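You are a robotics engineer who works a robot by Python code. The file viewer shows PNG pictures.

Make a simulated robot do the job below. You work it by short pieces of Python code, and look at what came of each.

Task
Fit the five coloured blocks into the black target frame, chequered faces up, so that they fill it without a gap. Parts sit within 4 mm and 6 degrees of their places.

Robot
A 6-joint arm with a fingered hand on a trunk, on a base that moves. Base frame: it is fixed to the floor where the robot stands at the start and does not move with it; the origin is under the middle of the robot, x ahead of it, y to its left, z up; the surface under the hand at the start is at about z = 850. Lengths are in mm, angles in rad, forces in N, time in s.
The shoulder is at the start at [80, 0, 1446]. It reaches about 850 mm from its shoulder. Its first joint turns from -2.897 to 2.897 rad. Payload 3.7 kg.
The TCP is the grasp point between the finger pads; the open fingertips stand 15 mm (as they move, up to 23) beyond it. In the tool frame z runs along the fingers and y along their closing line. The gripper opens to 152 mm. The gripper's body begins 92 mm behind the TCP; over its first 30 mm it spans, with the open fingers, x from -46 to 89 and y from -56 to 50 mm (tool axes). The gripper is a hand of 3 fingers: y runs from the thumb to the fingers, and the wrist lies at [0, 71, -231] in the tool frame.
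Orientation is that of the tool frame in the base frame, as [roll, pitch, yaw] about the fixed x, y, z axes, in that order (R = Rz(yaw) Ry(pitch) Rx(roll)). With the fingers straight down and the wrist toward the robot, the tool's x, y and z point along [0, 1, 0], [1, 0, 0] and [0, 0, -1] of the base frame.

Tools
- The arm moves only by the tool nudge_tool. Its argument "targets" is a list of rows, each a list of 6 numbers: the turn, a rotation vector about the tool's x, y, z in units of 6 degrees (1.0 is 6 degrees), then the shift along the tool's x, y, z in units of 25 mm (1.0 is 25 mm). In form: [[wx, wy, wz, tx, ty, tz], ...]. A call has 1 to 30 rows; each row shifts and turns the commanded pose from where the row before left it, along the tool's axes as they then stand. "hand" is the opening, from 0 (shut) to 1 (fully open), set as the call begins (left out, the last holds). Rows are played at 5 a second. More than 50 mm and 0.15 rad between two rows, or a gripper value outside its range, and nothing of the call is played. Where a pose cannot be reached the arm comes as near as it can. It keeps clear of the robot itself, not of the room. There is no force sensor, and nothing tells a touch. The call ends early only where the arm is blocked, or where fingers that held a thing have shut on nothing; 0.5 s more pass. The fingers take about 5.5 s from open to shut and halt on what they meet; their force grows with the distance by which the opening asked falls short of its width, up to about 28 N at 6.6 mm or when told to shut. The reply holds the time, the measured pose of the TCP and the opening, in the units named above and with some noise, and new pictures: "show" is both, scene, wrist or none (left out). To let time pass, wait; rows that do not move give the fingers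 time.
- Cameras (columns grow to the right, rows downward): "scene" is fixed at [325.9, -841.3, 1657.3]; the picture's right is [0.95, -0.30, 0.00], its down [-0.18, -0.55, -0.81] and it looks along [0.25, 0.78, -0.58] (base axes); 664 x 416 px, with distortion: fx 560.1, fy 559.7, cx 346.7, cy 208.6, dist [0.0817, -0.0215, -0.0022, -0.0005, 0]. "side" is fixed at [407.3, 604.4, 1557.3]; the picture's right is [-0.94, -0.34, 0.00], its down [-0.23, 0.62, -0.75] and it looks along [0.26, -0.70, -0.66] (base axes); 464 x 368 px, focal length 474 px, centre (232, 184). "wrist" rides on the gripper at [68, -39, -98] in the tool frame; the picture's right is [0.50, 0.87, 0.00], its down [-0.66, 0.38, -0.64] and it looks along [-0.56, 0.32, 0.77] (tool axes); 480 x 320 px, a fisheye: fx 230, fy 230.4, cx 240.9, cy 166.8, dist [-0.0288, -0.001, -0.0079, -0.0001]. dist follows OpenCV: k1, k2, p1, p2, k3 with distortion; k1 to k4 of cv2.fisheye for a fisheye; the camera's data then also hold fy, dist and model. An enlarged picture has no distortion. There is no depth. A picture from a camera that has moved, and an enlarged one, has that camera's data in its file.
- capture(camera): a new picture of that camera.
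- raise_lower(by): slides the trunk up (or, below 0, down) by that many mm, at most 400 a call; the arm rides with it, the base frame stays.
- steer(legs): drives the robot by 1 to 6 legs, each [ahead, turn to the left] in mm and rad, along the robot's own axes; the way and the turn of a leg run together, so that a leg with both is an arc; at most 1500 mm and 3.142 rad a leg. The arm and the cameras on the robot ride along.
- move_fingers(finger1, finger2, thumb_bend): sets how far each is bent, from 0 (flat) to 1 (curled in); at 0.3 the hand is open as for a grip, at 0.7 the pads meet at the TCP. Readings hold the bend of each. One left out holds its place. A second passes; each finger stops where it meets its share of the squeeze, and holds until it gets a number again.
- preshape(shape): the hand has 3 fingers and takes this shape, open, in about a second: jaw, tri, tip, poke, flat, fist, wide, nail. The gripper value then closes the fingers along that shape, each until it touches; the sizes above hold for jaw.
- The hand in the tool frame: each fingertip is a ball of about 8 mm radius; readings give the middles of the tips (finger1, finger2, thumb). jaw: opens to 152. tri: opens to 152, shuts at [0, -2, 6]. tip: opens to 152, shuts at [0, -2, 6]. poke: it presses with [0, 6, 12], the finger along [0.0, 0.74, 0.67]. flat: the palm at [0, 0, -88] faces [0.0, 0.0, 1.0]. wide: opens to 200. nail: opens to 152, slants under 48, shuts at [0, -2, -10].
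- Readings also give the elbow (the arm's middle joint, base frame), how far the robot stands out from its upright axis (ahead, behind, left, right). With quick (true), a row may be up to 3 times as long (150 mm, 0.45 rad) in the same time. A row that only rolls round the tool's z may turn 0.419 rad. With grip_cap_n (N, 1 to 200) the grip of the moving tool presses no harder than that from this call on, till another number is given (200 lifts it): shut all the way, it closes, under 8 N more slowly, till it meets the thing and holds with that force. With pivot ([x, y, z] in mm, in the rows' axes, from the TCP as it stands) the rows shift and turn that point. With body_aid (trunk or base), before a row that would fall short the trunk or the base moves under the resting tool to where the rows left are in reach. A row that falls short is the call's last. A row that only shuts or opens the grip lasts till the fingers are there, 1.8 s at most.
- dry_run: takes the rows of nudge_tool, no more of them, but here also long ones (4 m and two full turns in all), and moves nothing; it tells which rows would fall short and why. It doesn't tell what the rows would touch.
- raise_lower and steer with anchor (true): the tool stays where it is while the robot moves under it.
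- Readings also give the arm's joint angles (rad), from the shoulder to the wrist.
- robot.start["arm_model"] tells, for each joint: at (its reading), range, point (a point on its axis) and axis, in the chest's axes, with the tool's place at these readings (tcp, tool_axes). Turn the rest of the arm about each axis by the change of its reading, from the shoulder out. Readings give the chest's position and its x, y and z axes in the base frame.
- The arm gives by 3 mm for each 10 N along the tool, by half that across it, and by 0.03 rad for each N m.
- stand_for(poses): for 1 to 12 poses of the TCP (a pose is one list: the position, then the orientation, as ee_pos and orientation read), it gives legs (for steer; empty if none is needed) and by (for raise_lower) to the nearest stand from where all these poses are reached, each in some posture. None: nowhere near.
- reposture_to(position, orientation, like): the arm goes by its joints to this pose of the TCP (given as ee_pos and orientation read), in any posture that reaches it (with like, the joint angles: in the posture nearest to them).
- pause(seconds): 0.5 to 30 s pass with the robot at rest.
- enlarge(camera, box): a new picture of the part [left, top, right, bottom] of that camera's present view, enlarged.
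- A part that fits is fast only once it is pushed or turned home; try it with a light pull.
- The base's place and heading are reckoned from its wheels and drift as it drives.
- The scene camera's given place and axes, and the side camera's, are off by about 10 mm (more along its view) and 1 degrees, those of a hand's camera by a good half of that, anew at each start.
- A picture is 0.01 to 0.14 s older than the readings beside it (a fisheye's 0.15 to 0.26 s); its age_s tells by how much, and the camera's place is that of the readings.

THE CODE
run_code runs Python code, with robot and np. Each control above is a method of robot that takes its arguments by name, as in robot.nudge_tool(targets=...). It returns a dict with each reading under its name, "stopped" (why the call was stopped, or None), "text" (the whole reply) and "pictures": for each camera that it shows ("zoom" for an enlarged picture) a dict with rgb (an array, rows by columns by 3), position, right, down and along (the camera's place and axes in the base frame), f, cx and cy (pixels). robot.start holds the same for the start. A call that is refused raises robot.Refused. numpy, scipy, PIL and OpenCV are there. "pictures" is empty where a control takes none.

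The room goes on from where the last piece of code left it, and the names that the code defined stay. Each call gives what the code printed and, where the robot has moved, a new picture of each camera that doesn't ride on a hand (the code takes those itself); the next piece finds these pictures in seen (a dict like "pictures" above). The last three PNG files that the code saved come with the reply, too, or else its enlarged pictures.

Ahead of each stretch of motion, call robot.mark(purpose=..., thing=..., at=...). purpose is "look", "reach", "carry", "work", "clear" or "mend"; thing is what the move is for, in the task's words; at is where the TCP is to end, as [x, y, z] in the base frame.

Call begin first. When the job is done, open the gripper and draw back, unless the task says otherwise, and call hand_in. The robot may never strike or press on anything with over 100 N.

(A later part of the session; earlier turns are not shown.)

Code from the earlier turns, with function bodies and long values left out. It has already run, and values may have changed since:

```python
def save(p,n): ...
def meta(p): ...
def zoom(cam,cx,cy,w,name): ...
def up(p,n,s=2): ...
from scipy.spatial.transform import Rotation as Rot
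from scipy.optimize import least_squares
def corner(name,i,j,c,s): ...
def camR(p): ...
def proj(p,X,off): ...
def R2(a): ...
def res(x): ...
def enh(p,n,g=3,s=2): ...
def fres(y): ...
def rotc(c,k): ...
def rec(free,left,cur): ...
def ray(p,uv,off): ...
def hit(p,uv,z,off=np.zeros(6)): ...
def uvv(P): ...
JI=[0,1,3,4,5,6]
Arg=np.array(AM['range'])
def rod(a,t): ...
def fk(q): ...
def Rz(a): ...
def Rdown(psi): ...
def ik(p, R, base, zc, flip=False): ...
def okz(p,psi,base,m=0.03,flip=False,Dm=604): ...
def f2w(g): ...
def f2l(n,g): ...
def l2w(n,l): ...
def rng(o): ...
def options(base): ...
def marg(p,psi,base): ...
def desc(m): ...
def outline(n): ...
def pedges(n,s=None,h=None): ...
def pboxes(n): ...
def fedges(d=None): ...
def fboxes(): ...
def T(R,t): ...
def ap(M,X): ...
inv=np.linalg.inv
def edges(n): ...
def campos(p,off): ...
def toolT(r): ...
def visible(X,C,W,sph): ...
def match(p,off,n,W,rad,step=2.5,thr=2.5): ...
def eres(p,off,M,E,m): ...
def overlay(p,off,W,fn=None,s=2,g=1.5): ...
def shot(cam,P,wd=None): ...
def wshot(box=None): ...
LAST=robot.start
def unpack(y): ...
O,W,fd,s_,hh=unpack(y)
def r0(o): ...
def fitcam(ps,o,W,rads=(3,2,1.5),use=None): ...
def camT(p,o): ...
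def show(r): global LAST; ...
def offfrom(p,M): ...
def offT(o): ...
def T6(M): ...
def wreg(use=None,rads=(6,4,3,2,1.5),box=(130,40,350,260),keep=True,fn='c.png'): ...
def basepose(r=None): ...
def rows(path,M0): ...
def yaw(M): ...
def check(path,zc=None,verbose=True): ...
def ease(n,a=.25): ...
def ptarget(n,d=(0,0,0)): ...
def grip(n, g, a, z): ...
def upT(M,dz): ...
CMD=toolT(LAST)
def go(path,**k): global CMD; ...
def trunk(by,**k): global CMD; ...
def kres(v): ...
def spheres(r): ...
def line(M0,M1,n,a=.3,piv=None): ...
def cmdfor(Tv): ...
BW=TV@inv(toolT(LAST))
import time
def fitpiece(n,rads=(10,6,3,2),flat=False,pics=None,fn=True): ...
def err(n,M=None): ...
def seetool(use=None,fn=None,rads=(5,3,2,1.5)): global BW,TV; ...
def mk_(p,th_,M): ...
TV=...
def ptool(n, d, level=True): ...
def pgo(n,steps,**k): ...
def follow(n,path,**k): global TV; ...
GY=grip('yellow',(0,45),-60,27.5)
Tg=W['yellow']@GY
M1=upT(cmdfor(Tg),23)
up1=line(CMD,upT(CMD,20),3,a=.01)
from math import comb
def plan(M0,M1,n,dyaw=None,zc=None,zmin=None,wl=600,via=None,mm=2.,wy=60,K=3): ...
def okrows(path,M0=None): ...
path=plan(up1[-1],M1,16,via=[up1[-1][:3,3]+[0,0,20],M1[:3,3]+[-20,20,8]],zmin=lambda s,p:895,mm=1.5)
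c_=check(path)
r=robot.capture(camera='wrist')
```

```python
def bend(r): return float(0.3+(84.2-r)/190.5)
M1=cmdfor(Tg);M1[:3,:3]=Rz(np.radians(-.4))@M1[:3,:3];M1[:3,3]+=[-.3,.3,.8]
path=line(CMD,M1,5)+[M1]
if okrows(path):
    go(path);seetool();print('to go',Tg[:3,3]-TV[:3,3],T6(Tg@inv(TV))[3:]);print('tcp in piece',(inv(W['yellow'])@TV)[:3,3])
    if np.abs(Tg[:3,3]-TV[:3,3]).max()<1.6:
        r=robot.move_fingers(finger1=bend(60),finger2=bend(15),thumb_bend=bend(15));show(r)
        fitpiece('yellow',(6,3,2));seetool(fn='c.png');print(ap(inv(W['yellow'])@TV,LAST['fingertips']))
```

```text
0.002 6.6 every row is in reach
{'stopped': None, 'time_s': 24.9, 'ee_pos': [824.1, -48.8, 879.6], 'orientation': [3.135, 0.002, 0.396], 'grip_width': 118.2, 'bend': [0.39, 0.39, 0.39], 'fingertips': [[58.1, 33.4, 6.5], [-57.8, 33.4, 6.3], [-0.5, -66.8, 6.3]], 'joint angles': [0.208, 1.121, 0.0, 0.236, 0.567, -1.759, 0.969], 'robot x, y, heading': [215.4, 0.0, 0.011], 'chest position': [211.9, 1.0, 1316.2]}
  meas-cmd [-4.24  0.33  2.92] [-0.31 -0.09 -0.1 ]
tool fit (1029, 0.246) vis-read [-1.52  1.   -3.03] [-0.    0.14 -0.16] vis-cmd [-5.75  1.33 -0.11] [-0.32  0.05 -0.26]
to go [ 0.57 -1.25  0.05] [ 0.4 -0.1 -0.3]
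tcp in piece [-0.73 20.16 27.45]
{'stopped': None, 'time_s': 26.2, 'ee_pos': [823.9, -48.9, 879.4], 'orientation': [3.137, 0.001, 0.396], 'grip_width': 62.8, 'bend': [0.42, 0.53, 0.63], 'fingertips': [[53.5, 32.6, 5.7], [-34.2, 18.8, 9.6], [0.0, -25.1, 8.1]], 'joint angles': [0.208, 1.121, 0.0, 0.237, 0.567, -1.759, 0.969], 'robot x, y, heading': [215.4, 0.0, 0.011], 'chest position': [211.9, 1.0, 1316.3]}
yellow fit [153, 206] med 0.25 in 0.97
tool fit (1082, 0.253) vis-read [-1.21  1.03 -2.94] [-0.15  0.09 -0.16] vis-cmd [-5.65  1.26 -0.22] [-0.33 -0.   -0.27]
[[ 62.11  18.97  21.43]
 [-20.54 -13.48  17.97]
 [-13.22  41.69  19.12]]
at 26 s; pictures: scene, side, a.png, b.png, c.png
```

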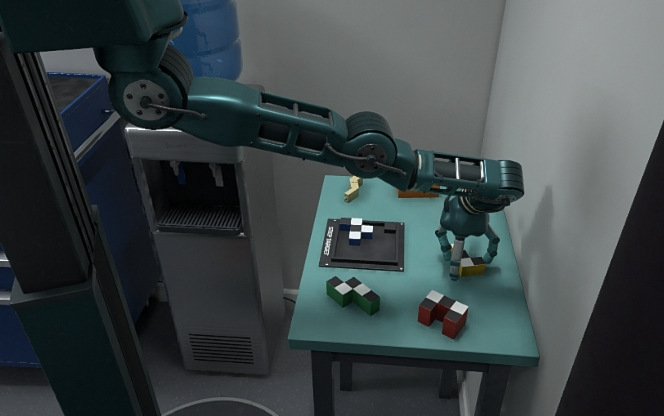

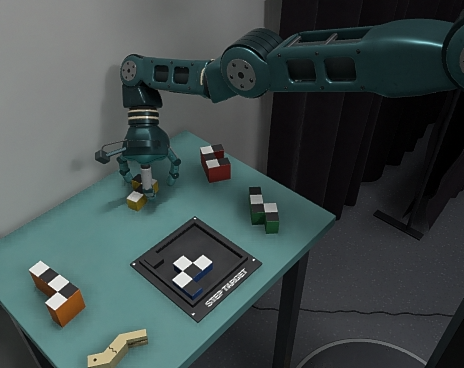

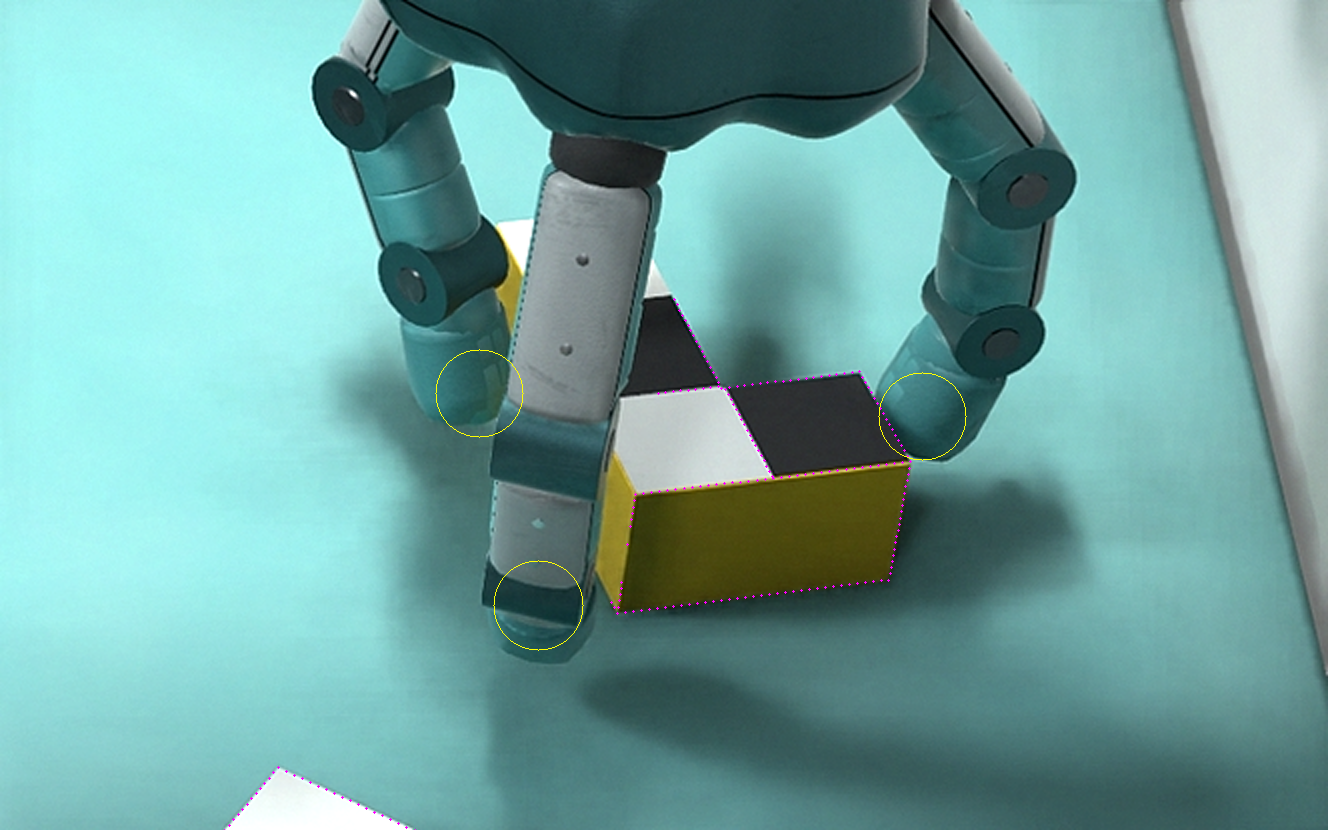

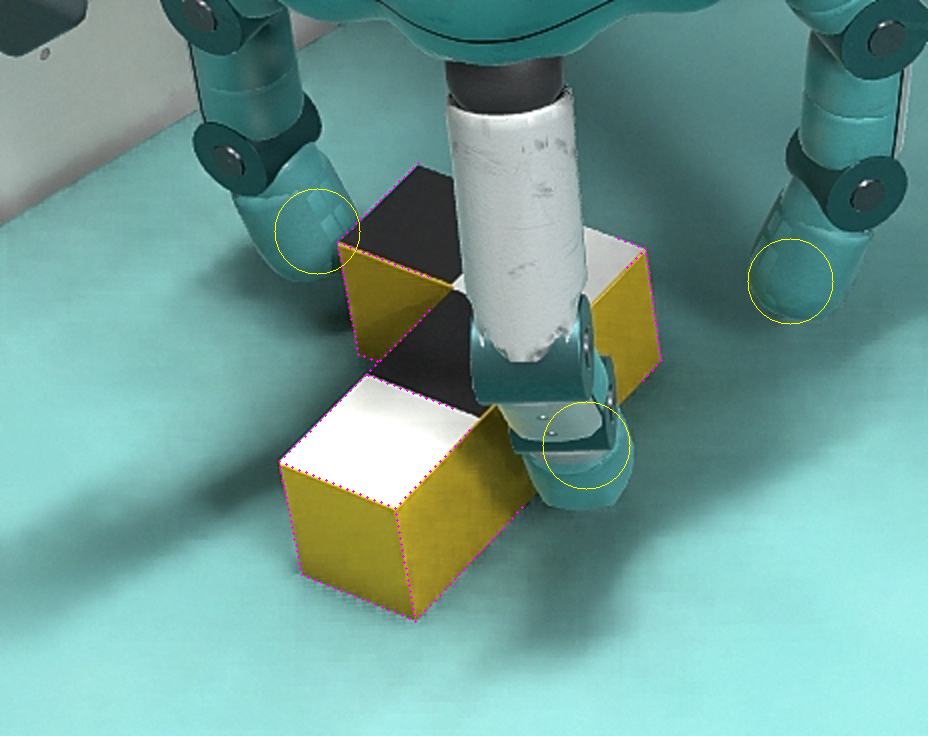

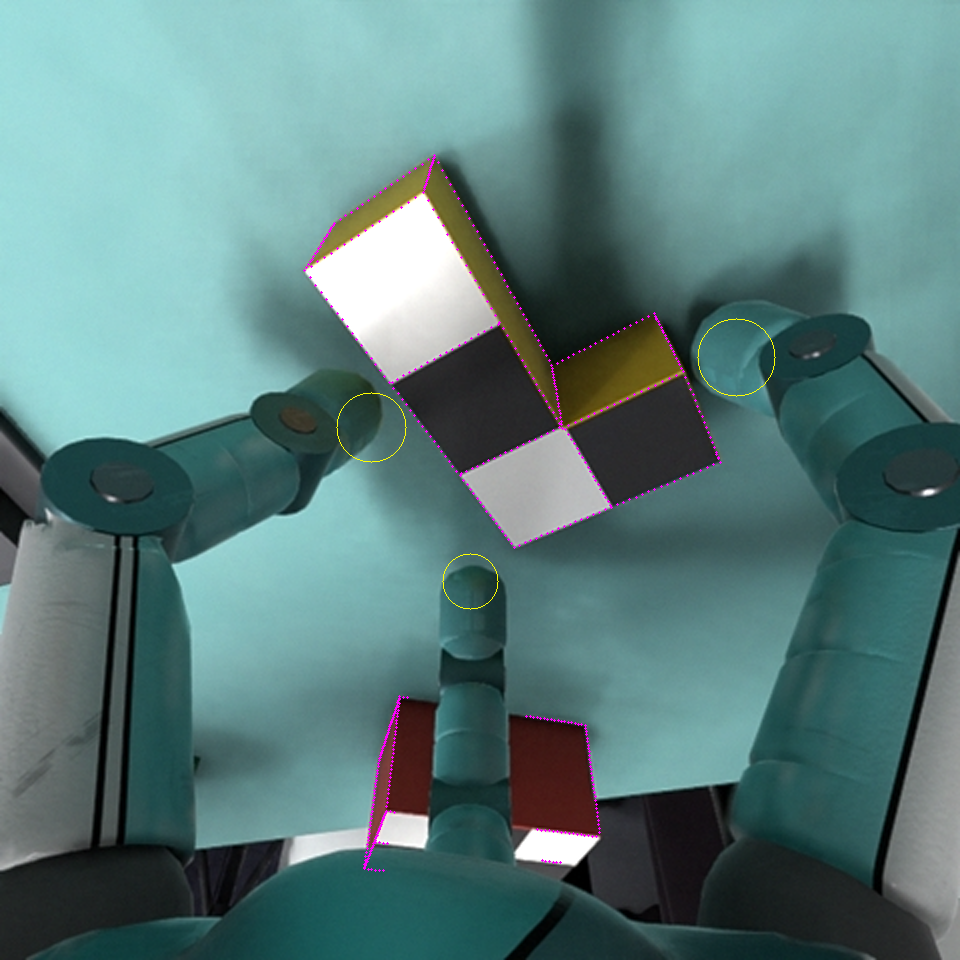

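```python
r=robot.pause(seconds=0.8);show(r)
fitpiece('yellow',(6,3,2));seetool(fn='c.png');print(ap(inv(W['yellow'])@TV,LAST['fingertips']))
```

```text
{'stopped': None, 'time_s': 27.0, 'ee_pos': [824.0, -48.9, 879.4], 'orientation': [3.137, 0.001, 0.396], 'grip_width': 56.8, 'bend': [0.42, 0.64, 0.66], 'fingertips': [[53.5, 32.6, 5.7], [-17.0, 9.0, 7.1], [-0.6, -15.8, 6.3]], 'joint angles': [0.208, 1.121, 0.0, 0.237, 0.567, -1.759, 0.969], 'robot x, y, heading': [215.4, 0.0, 0.011], 'chest position': [212.0, 1.0, 1316.3]}
yellow fit [156, 195] med 0.24 in 0.95
tool fit (1082, 0.251) vis-read [-1.28  1.05 -2.89] [-0.15  0.09 -0.16] vis-cmd [-5.61  1.28 -0.18] [-0.33 -0.01 -0.26]
[[ 62.16  18.97  21.52]
 [-10.61   3.68  20.41]
 [ -8.99  33.38  21.01]]
at 27 s; pictures: scene, side, a.png, b.png, c.png
```

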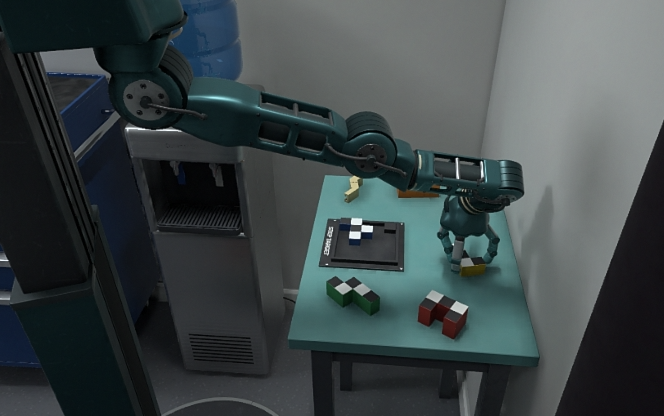

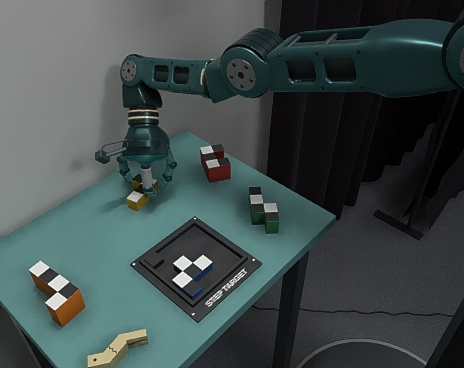

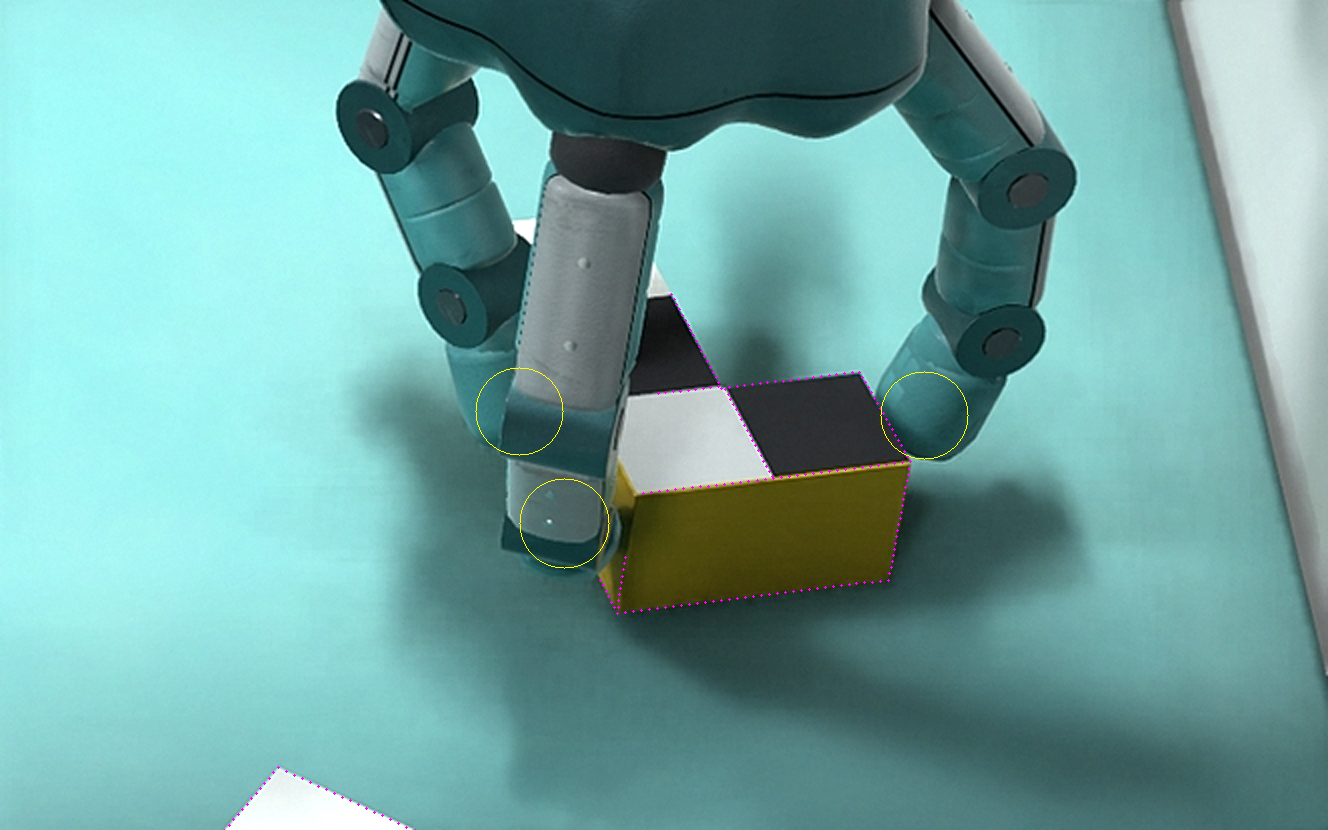

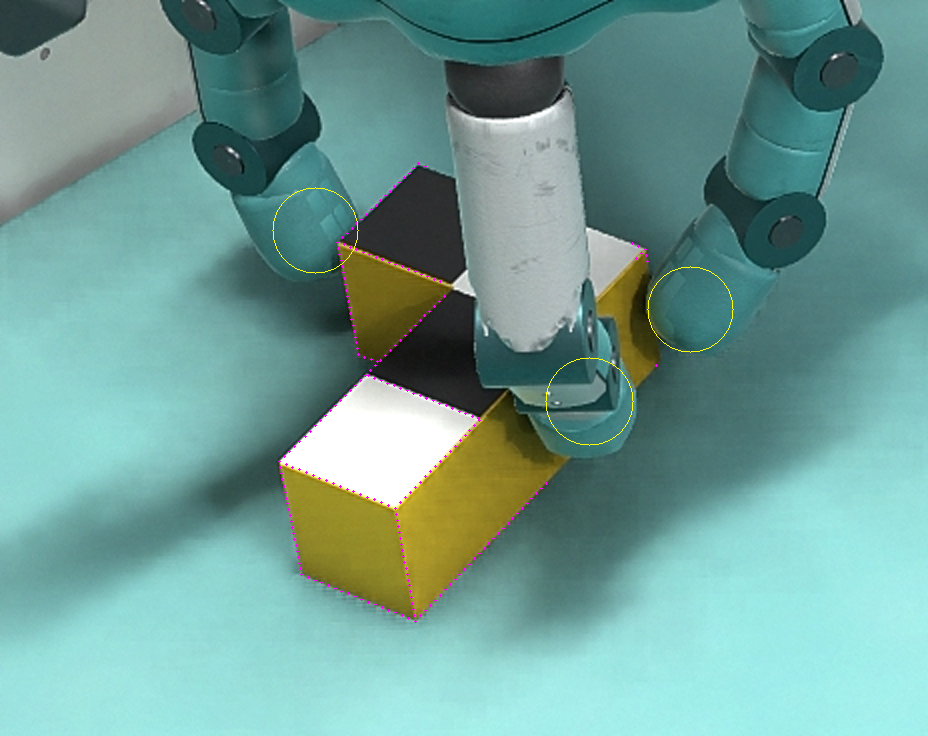

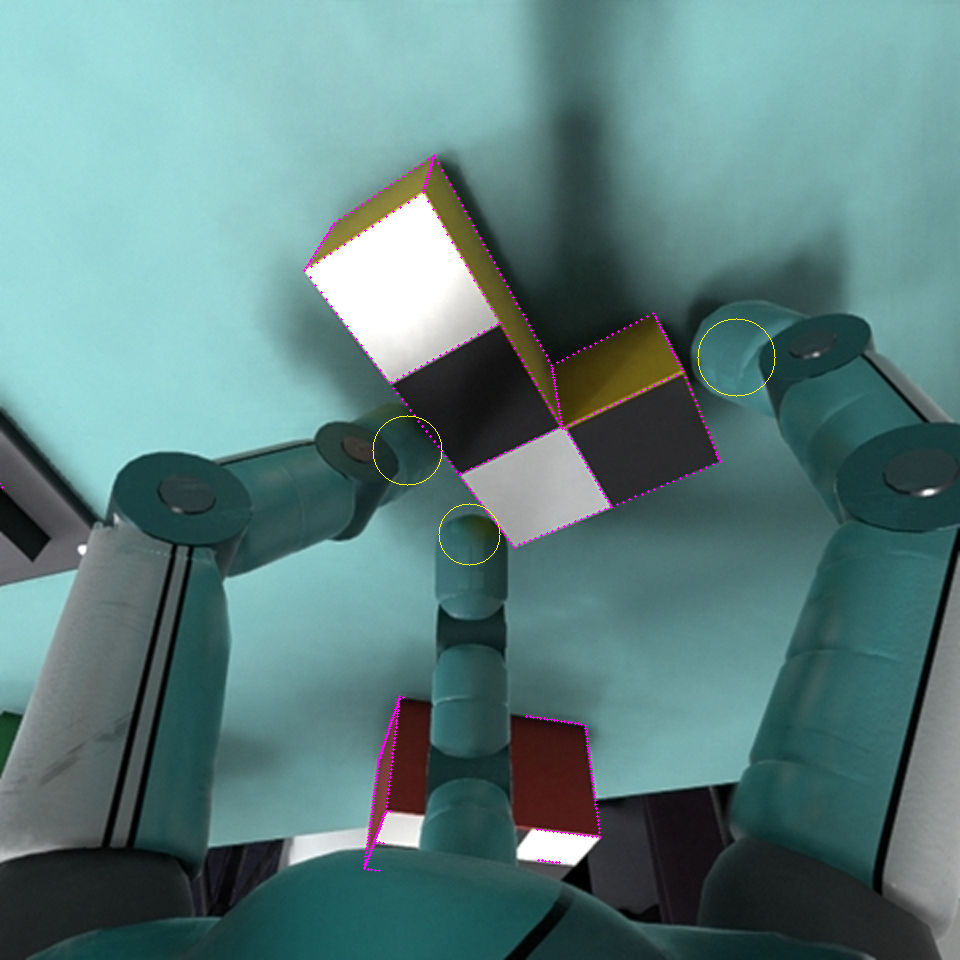

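```python
W0=W['yellow'].copy()
r=robot.move_fingers(finger1=bend(44),finger2=bend(12),thumb_bend=bend(12));show(r)
fitpiece('yellow',(8,5,3,2));seetool(fn='c.png');print(ap(inv(W['yellow'])@TV,LAST['fingertips']));print(T6(inv(W0)@W['yellow']))
```

```text
{'stopped': None, 'time_s': 28.1, 'ee_pos': [824.0, -48.9, 879.6], 'orientation': [3.135, 0.003, 0.398], 'grip_width': 49.4, 'bend': [0.44, 0.67, 0.67], 'fingertips': [[48.9, 28.3, 7.2], [-12.2, 6.8, 6.9], [-0.8, -12.7, 5.0]], 'joint angles': [0.208, 1.121, 0.0, 0.237, 0.567, -1.759, 0.969], 'robot x, y, heading': [215.4, 0.0, 0.011], 'chest position': [211.8, 1.0, 1316.3]}
yellow fit [141, 178] med 0.23 in 0.94
tool fit (1053, 0.251) vis-read [-1.    0.88 -2.76] [ 0.04  0.03 -0.35] vis-cmd [-5.34  1.11  0.16] [-0.3   0.   -0.34]
[[57.2  20.39 20.19]
 [-6.28  7.52 20.43]
 [-6.5  30.11 22.28]]
[-1.17  0.24  0.47 -0.22  0.24 -0.55]
at 28 s; pictures: scene, side, a.png, b.png, c.png
```

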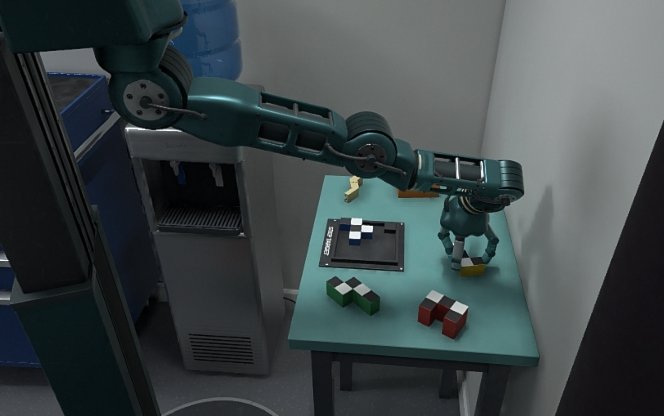

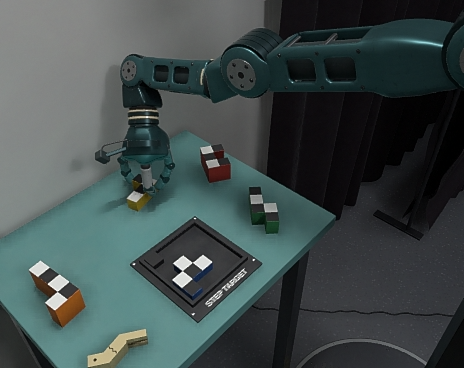

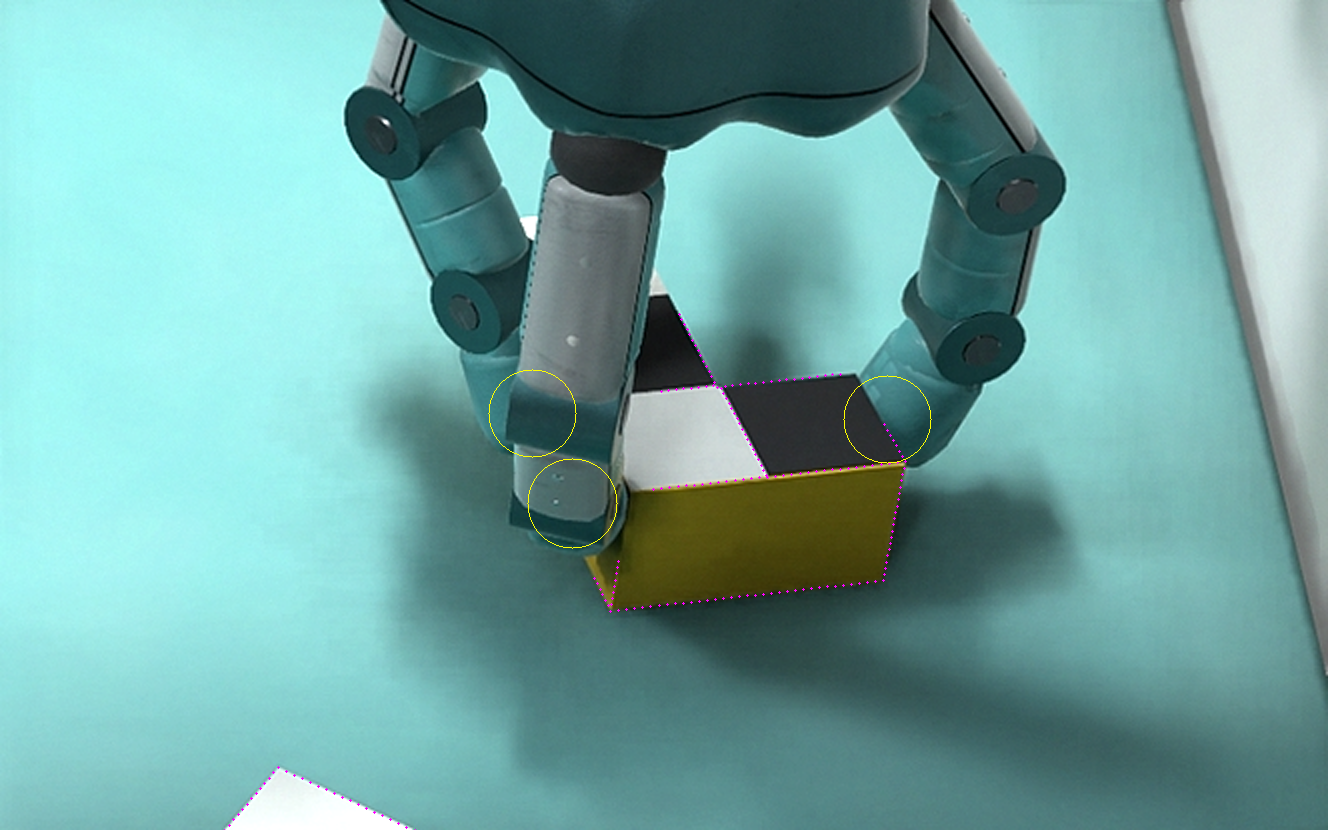

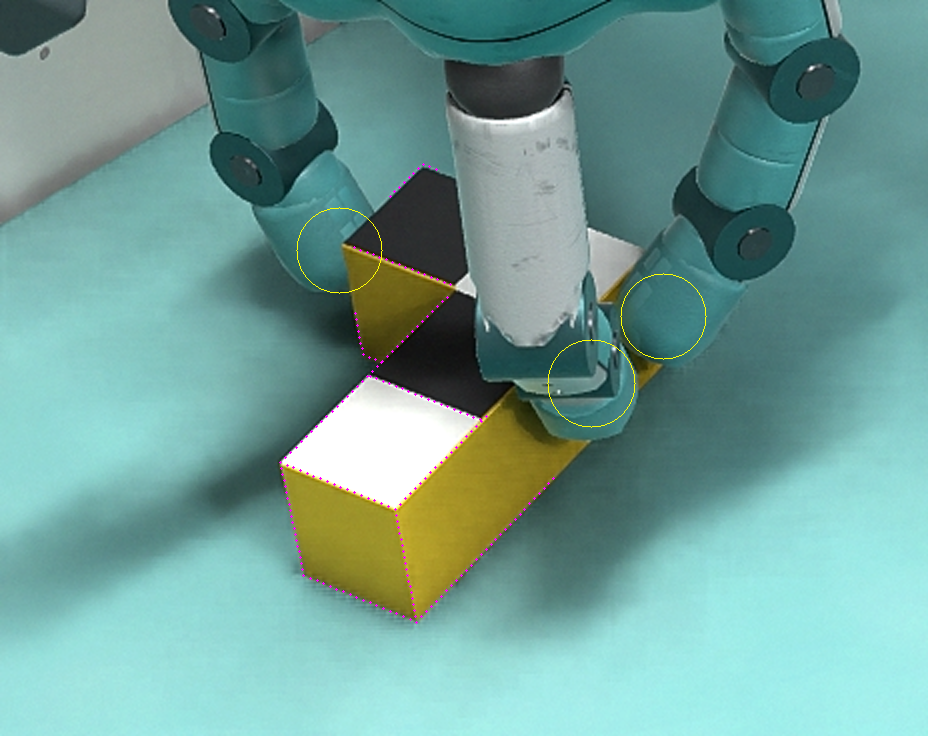

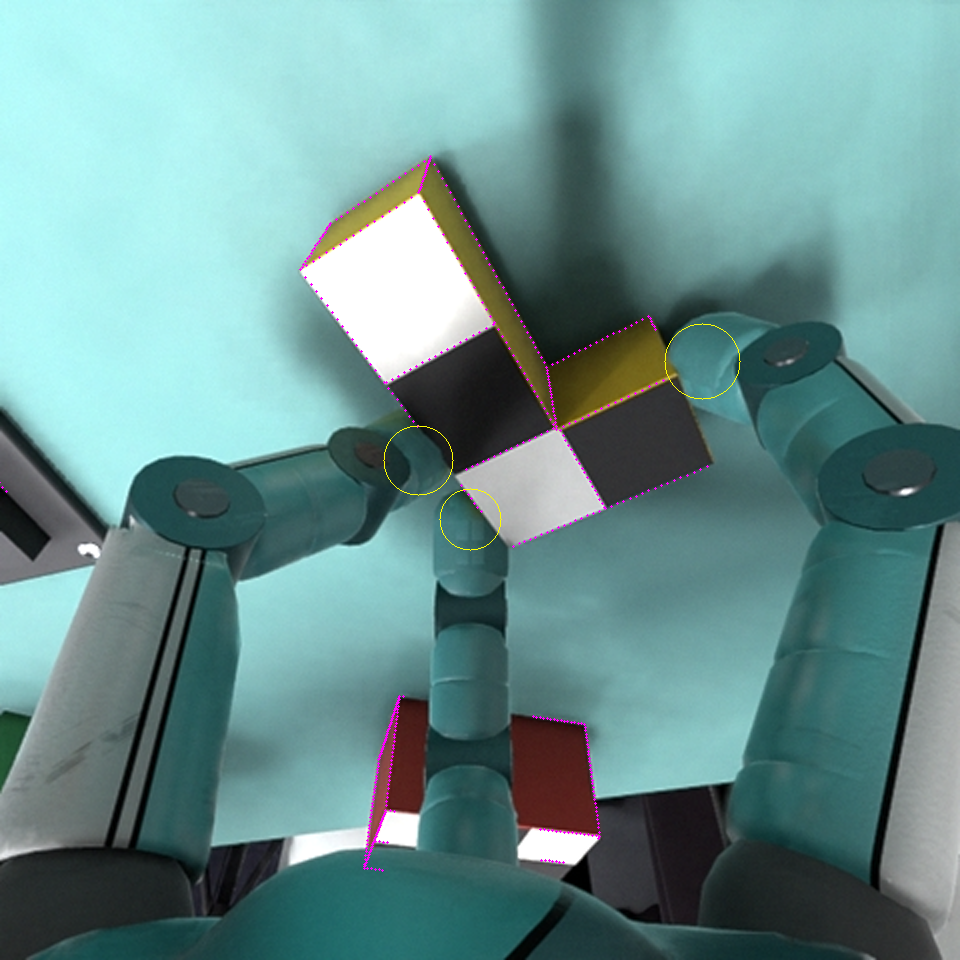

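```python
HOLD=inv(TV)@W['yellow'];mk_('carry','yellow block',ptarget('yellow')@inv(HOLD))
trunk(100);TV=BW@toolT(LAST);W['yellow']=TV@HOLD;fitpiece('yellow');seetool(fn='c.png');print('slip',T6(inv(HOLD)@inv(TV)@W['yellow']))
M1=cmdfor(ptool('yellow',(-4,-6,15)))
path=plan(CMD,M1,15,via=[CMD[:3,3]+[-80,40,0],M1[:3,3]+[0,0,45],M1[:3,3]+[0,0,25]]);c_=check(path);print(okrows(path))
H=inv(TV)@W['yellow'];DV=TV[:3,3]-CMD[:3,3]
for M in path[-7:]: err('yellow',T(TV[:3,:3]@CMD[:3,:3].T@M[:3,:3],M[:3,3]+DV)@H)
```

```text
{'stopped': None, 'time_s': 29.8, 'ee_pos': [826.5, -48.1, 977.2], 'orientation': [3.135, 0.002, 0.394], 'grip_width': 49.4, 'bend': [0.44, 0.67, 0.67], 'fingertips': [[50.2, 28.9, 6.9], [-11.1, 6.0, 5.9], [-0.8, -12.7, 5.0]], 'joint angles': [0.209, 1.127, 0.0, 0.218, 0.565, -1.751, 0.962], 'robot x, y, heading': [215.4, 0.0, 0.011], 'chest position': [213.6, 0.6, 1416.8]}
  meas-cmd [-1.84  1.03  0.52] [-0.31 -0.09 -0.22]
yellow fit [149, 185] med 0.22 in 0.98
tool fit (1555, 0.254) vis-read [-3.98  0.04 -1.14] [-0.03  0.23 -0.08] vis-cmd [-5.82  1.07 -0.62] [-0.34  0.15 -0.3 ]
slip [-0.02 -0.38  0.4  -0.05  0.88  0.15]
[823. -47. 977.] -69 lean 0.1 [ 0.21  1.02  0.45  0.59 -1.84  1.05] 604 9.6
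[807. -39. 977.] -74 lean 0.3 [ 0.21  0.85  0.82  0.66 -1.95  1.25] 582 3.5
[779. -25. 975.] -82 lean 0.7 [ 0.2   0.67  1.16  0.72 -1.98  1.48] 544 1.7
[740.  -3. 972.] -90 lean 1.1 [ 0.17  0.5   1.47  0.75 -1.96  1.7 ] 497 2.4
[702.  20. 966.] -94 lean 1.4 [ 0.13  0.36  1.68  0.76 -1.95  1.82] 458 3.5
[670.  41. 958.] -94 lean 1.5 [ 0.09  0.26  1.81  0.75 -1.94  1.87] 432 4.0
[644.  59. 950.] -91 lean 1.4 [ 0.04  0.18  1.88  0.75 -1.93  1.88] 416 4.3
[623.  74. 942.] -89 lean 1.4 [-0.    0.12  1.93  0.75 -1.92  1.88] 407 5.1
[608.  86. 933.] -88 lean 1.4 [-0.04  0.08  1.95  0.74 -1.89  1.87] 401 6.7
[598.  93. 924.] -88 lean 1.4 [-0.07  0.04  1.96  0.73 -1.86  1.87] 400 8.7
[594.  97. 916.] -87 lean 1.3 [-0.08  0.03  1.94  0.72 -1.83  1.85] 403 10.0
[594.  98. 907.] -86 lean 1.2 [-0.08  0.03  1.91  0.72 -1.83  1.81] 411 10.3
[596.  98. 902.] -84 lean 1.2 [-0.08  0.04  1.87  0.72 -1.83  1.76] 419 9.9
[598.  97. 898.] -82 lean 1.1 [-0.08  0.05  1.85  0.72 -1.84  1.73] 424 9.6
[599.  97. 897.] -82 lean 1.1 [-0.08  0.05  1.84  0.72 -1.84  1.72] 426 9.5
0.14 44.6 every row is in reach
True
yellow off (frame axes) [ 10.24 -15.49  51.33] deg [ 0.07 -0.41 -6.81] corners min [  6.22 -19.23  51.15] max [ 15.7  -13.01  51.55]
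yellow off (frame axes) [ -1.88 -12.08  42.65] deg [ 0.08 -0.39 -6.56] corners min [ -5.74 -15.69  42.47] max [ 3.38 -9.71 42.85]
yellow off (frame axes) [-7.57 -9.75 33.99] deg [ 0.08 -0.34 -5.84] corners min [-10.99 -12.97  33.83] max [-2.89 -7.65 34.17]
yellow off (frame axes) [-7.88 -8.02 25.83] deg [ 0.05 -0.26 -3.96] corners min [-10.16 -10.21  25.72] max [-4.73 -6.63 25.97]
yellow off (frame axes) [-6.03 -6.88 19.89] deg [ 0.01 -0.17 -1.89] corners min [-7.1  -7.93 19.83] max [-4.54 -6.24 19.98]
yellow off (frame axes) [-4.5  -6.22 16.25] deg [-0.01 -0.11 -0.48] corners min [-4.76 -6.49 16.21] max [-4.12 -6.07 16.32]
yellow off (frame axes) [-3.96 -6.01 15.03] deg [-0.02 -0.09  0.01] corners min [-3.96 -6.01 14.98] max [-3.95 -6.   15.09]
at 30 s; pictures: scene, side, a.png, b.png, c.png
```

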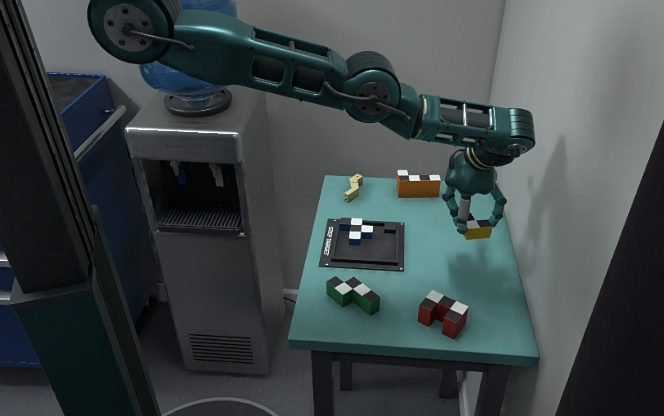

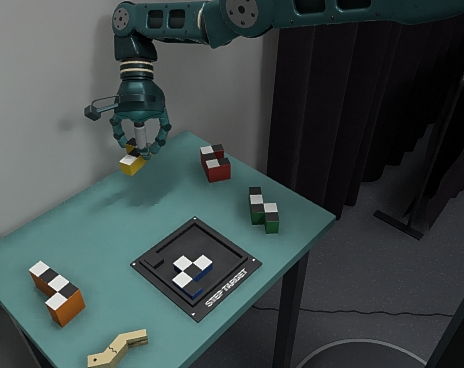

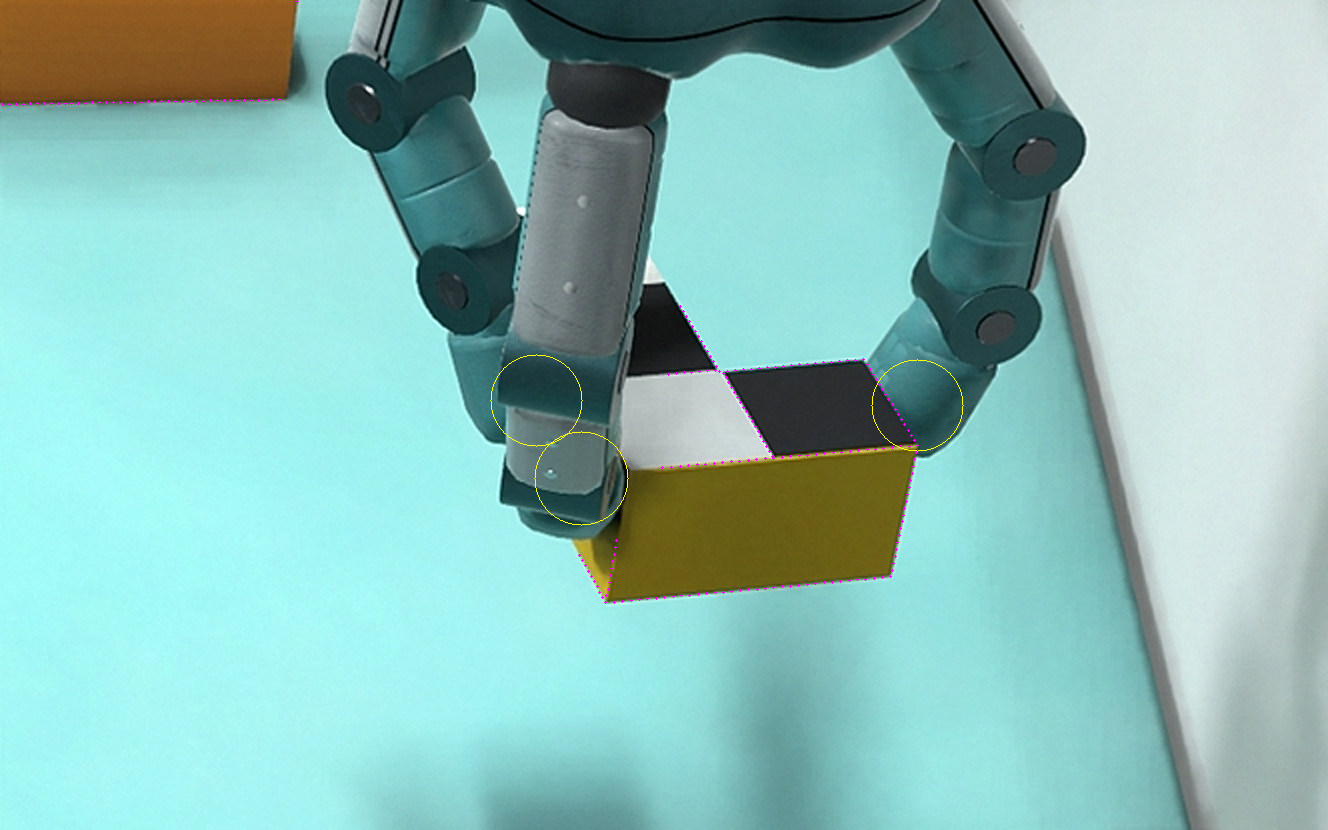

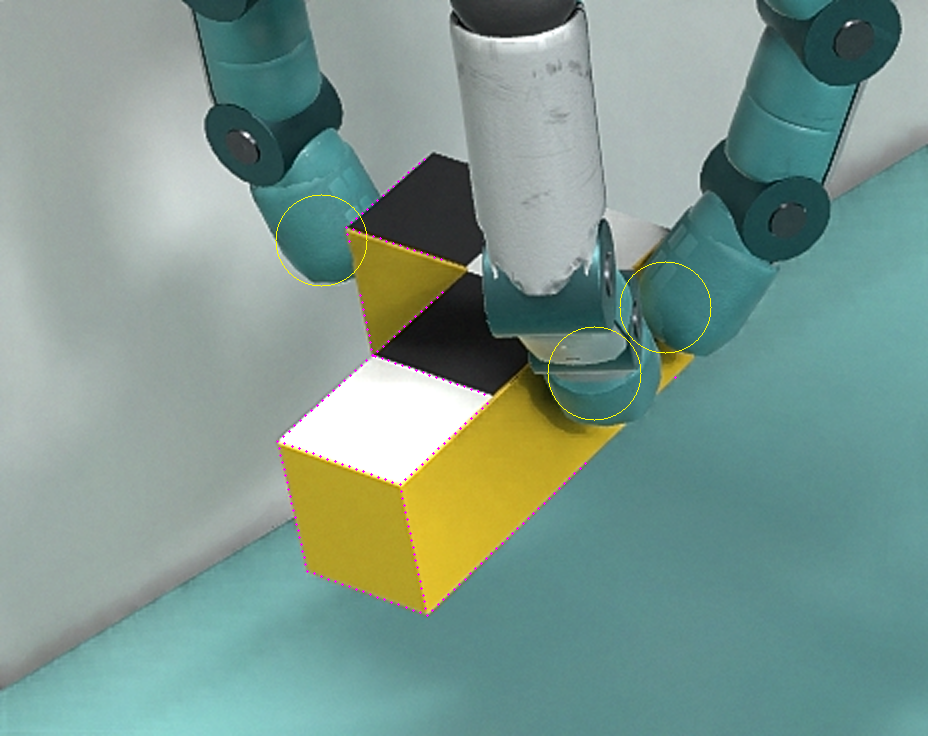

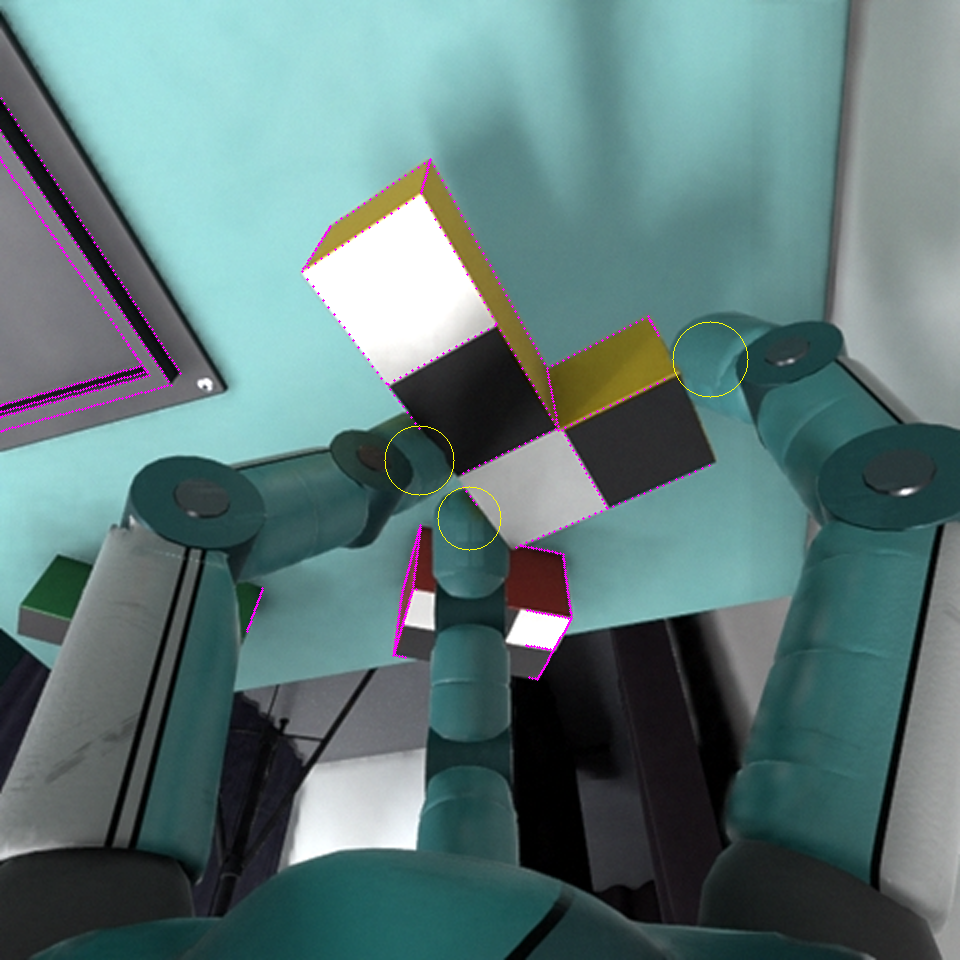

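```python
path=plan(CMD,M1,15,via=[CMD[:3,3]+[-70,35,-55],M1[:3,3]+[10,-12,22],M1[:3,3]+[-1,-1,18]],wy=200);c_=check(path)
def preview(n,path):
    H=inv(TV)@W[n];DV=TV[:3,3]-CMD[:3,3]
    for M in path: err(n,T(TV[:3,:3]@CMD[:3,:3].T@M[:3,:3],M[:3,3]+DV)@H)
preview('yellow',path[-8:])
if okrows(path) and min(M[2,3] for M in path[:-4])>M1[2,3]+12:
    follow('yellow',path+[path[-1]])
```

```text
[822. -46. 974.] -68 lean 0.2 [ 0.21  1.02  0.44  0.59 -1.84  1.04] 604 9.7
[804. -35. 967.] -71 lean 0.8 [ 0.2   0.83  0.82  0.64 -1.94  1.2 ] 582 3.7
[772. -17. 956.] -76 lean 1.8 [ 0.18  0.64  1.15  0.69 -1.98  1.37] 546 1.7
[729.   9. 944.] -82 lean 2.9 [ 0.14  0.45  1.45  0.72 -1.96  1.54] 500 2.6
[690.  33. 934.] -86 lean 3.5 [ 0.1   0.3   1.65  0.73 -1.92  1.65] 464 4.8
[658.  53. 927.] -87 lean 3.6 [ 0.05  0.19  1.78  0.72 -1.89  1.72] 439 6.6
[634.  70. 921.] -87 lean 3.4 [ 0.    0.12  1.85  0.72 -1.87  1.76] 424 7.9
[615.  83. 917.] -86 lean 3.1 [-0.04  0.07  1.9   0.72 -1.85  1.78] 413 8.9
[600.  93. 914.] -86 lean 2.8 [-0.07  0.04  1.93  0.71 -1.84  1.8 ] 406 9.8
[591. 100. 911.] -85 lean 2.5 [-0.09  0.01  1.94  0.71 -1.82  1.81] 403 10.7
[587. 103. 907.] -85 lean 2.2 [-0.1   0.01  1.94  0.71 -1.82  1.8 ] 405 11.0
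[590. 102. 903.] -84 lean 1.8 [-0.1   0.02  1.91  0.72 -1.82  1.78] 411 10.6
[594. 100. 900.] -83 lean 1.4 [-0.09  0.04  1.87  0.72 -1.83  1.75] 419 10.0
[598.  98. 897.] -82 lean 1.2 [-0.08  0.05  1.85  0.72 -1.84  1.73] 424 9.6
[599.  97. 897.] -82 lean 1.1 [-0.08  0.05  1.84  0.72 -1.84  1.72] 426 9.5
yellow off (frame axes) [ 18.24 -14.42  36.41] deg [ 0.28 -2.08 -4.68] corners min [ 15.5  -17.01  35.53] max [ 21.98 -12.76  37.52]
yellow off (frame axes) [  0.72 -10.57  32.91] deg [ 0.24 -1.79 -4.23] corners min [ -1.74 -12.9   32.15] max [ 4.09 -9.08 33.87]
yellow off (frame axes) [-10.94  -7.84  29.55] deg [ 0.2  -1.53 -3.84] corners min [-13.16  -9.97  28.9 ] max [-7.89 -6.5  30.36]
yellow off (frame axes) [-15.63  -6.25  25.84] deg [ 0.16 -1.21 -3.17] corners min [-17.45  -8.    25.34] max [-13.12  -5.15  26.49]
yellow off (frame axes) [-13.52  -5.69  21.71] deg [ 0.09 -0.78 -2.04] corners min [-14.68  -6.82  21.39] max [-11.91  -4.99  22.13]
yellow off (frame axes) [-8.87 -5.75 18.21] deg [ 0.03 -0.41 -0.95] corners min [-9.41 -6.28 18.06] max [-8.12 -5.43 18.44]
yellow off (frame axes) [-5.25 -5.93 15.86] deg [-0.01 -0.18 -0.24] corners min [-5.38 -6.06 15.79] max [-5.06 -5.85 15.96]
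yellow off (frame axes) [-3.96 -6.01 15.03] deg [-0.02 -0.09  0.01] corners min [-3.96 -6.01 14.98] max [-3.95 -6.   15.09]
0.098 51.2 every row is in reach
at 30 s; pictures: scene, side
```

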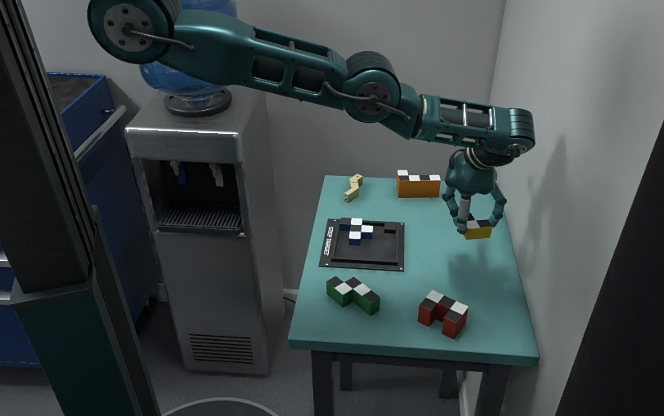

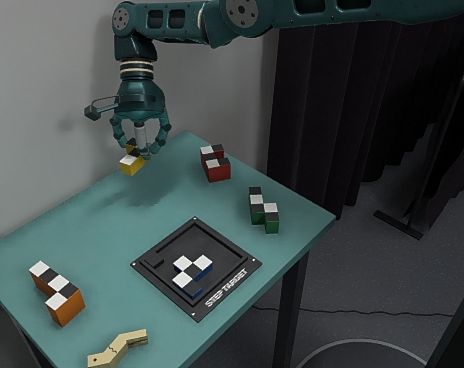

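```python
def plan(M0,M1,n,dyaw=None,zc=None,zmin=None,wl=600,via=None,mm=2.,wy=60,K=3,wp=1.,ea=.25):
    zc=zc or LAST['chest position'][2];b=basepose();y0=yaw(M0)
    d=(yaw(M1)-y0+np.pi)%(2*np.pi)-np.pi
    if dyaw is not None:d+=2*np.pi*round((dyaw-d)/(2*np.pi))
    def vec(M,yy):return np.r_[M[:3,3],yy,Rot.from_matrix(M[:3,:3]@Rdown(yy).T).as_rotvec()]
    def mk(v):return T(Rot.from_rotvec(v[4:7]).as_matrix()@Rdown(v[3]),v[:3])
    v0,v1=vec(M0,y0),vec(M1,y0+d);s=ease(n,ea);V0=v0+np.outer(s,v1-v0)
    if via is not None:
        C=np.array([v0[:3],*via,v1[:3]]);k=len(C)-1;V0[:,:3]=sum(np.outer(comb(k,i)*s**i*(1-s)**(k-i),C[i]) for i in range(k+1))
    B=np.sin(np.pi*np.outer(s,np.arange(1,K+1)))
    def Vs(a):V=V0.copy();V[:,:6]+=B@(a.reshape(K,6)*[1/wp,1/wp,.5/wp,1/wy,1/wl,1/wl]);return V
    def f(a):
        r=list((a.reshape(K,6)*np.arange(1,K+1)[:,None]**1.5).ravel()*.02);V=Vs(a);dV=np.diff(np.vstack([v0,V]),axis=0)
        r+=list(1000*np.maximum(0,np.linalg.norm(dV[:,3:6],axis=1)-.14))
        for si,v in zip(s[:-1],V[:-1]):
            M=mk(v);Q,D=ik(M[:3,3],M[:3,:3],b,zc);m=np.degrees(np.minimum(Q-Arg[JI,0],Arg[JI,1]-Q)[0,[0,1,3,4,5]].min());e=min(1,8*si,8*(1-si))
            r+=[3*max(0,mm*e-m),2*max(0,D[0]-(604-2*e)),2*max(0,zmin(si,v[:3])-v[2]) if zmin else 0]
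        return np.array(r)
    a=least_squares(f,np.zeros(K*6),max_nfev=60).x;return [mk(v) for v in Vs(a)]
path=plan(CMD,M1,15,via=[CMD[:3,3]+[-70,35,-55],M1[:3,3]+[0,-8,24],M1[:3,3]+[-1,-1,18]],wy=200,wp=5);c_=check(path);preview('yellow',path[-7:])
if okrows(path) and min(M[2,3] for M in path[:-4])>M1[2,3]+12:
    follow('yellow',path+[path[-1]])
```

```text
[824. -47. 974.] -69 lean 0.6 [ 0.21  1.03  0.43  0.59 -1.82  1.04] 604 10.4
[812. -41. 967.] -73 lean 2.2 [ 0.21  0.84  0.8   0.64 -1.91  1.19] 584 5.5
[789. -29. 957.] -79 lean 4.8 [ 0.2   0.66  1.13  0.68 -1.92  1.36] 548 5.2
[755. -11. 946.] -86 lean 7.6 [ 0.17  0.46  1.43  0.7  -1.87  1.51] 504 7.6
[719.  11. 937.] -90 lean 9.1 [ 0.14  0.31  1.64  0.69 -1.83  1.62] 466 10.2
[686.  31. 930.] -92 lean 9.1 [ 0.09  0.2   1.77  0.69 -1.81  1.68] 440 11.6
[658.  50. 924.] -91 lean 8.3 [ 0.05  0.13  1.86  0.68 -1.8   1.72] 422 11.9
[635.  66. 920.] -90 lean 7.3 [ 0.    0.07  1.91  0.68 -1.8   1.75] 411 12.0
[617.  79. 916.] -89 lean 6.4 [-0.04  0.03  1.94  0.68 -1.79  1.77] 403 12.3
[605.  88. 912.] -88 lean 5.5 [-0.07  0.01  1.95  0.68 -1.79  1.79] 401 12.7
[599.  94. 908.] -87 lean 4.5 [-0.08  0.01  1.94  0.69 -1.79  1.79] 403 12.5
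[597.  96. 904.] -85 lean 3.2 [-0.08  0.02  1.91  0.7  -1.81  1.77] 411 11.5
[598.  97. 900.] -83 lean 2.0 [-0.08  0.04  1.87  0.71 -1.83  1.75] 419 10.4
[599.  97. 898.] -82 lean 1.3 [-0.08  0.05  1.85  0.72 -1.84  1.73] 424 9.7
[599.  97. 897.] -82 lean 1.1 [-0.08  0.05  1.84  0.72 -1.84  1.72] 426 9.5
yellow off (frame axes) [ 23.5  -18.21  36.73] deg [ 0.85 -5.35 -7.03] corners min [ 19.24 -22.08  34.33] max [ 29.18 -15.64  39.53]
yellow off (frame axes) [  8.46 -14.05  32.59] deg [ 0.69 -4.49 -6.21] corners min [  4.74 -17.48  30.61] max [ 13.47 -11.8   34.95]
yellow off (frame axes) [ -0.24 -10.81  27.99] deg [ 0.5  -3.46 -5.02] corners min [ -3.21 -13.59  26.49] max [ 3.78 -9.02 29.82]
yellow off (frame axes) [-3.67 -8.4  22.91] deg [ 0.27 -2.16 -3.2 ] corners min [ -5.52 -10.18  22.02] max [-1.12 -7.3  24.07]
yellow off (frame axes) [-4.18 -6.98 18.73] deg [ 0.1  -1.05 -1.49] corners min [-5.02 -7.81 18.32] max [-3.   -6.48 19.3 ]
yellow off (frame axes) [-4.04 -6.24 15.98] deg [ 0.01 -0.34 -0.37] corners min [-4.25 -6.44 15.86] max [-3.74 -6.11 16.17]
yellow off (frame axes) [-3.96 -6.01 15.03] deg [-0.02 -0.09  0.01] corners min [-3.96 -6.01 14.98] max [-3.95 -6.   15.09]
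0.131 42.6 every row is in reach
at 30 s; pictures: scene, side
```

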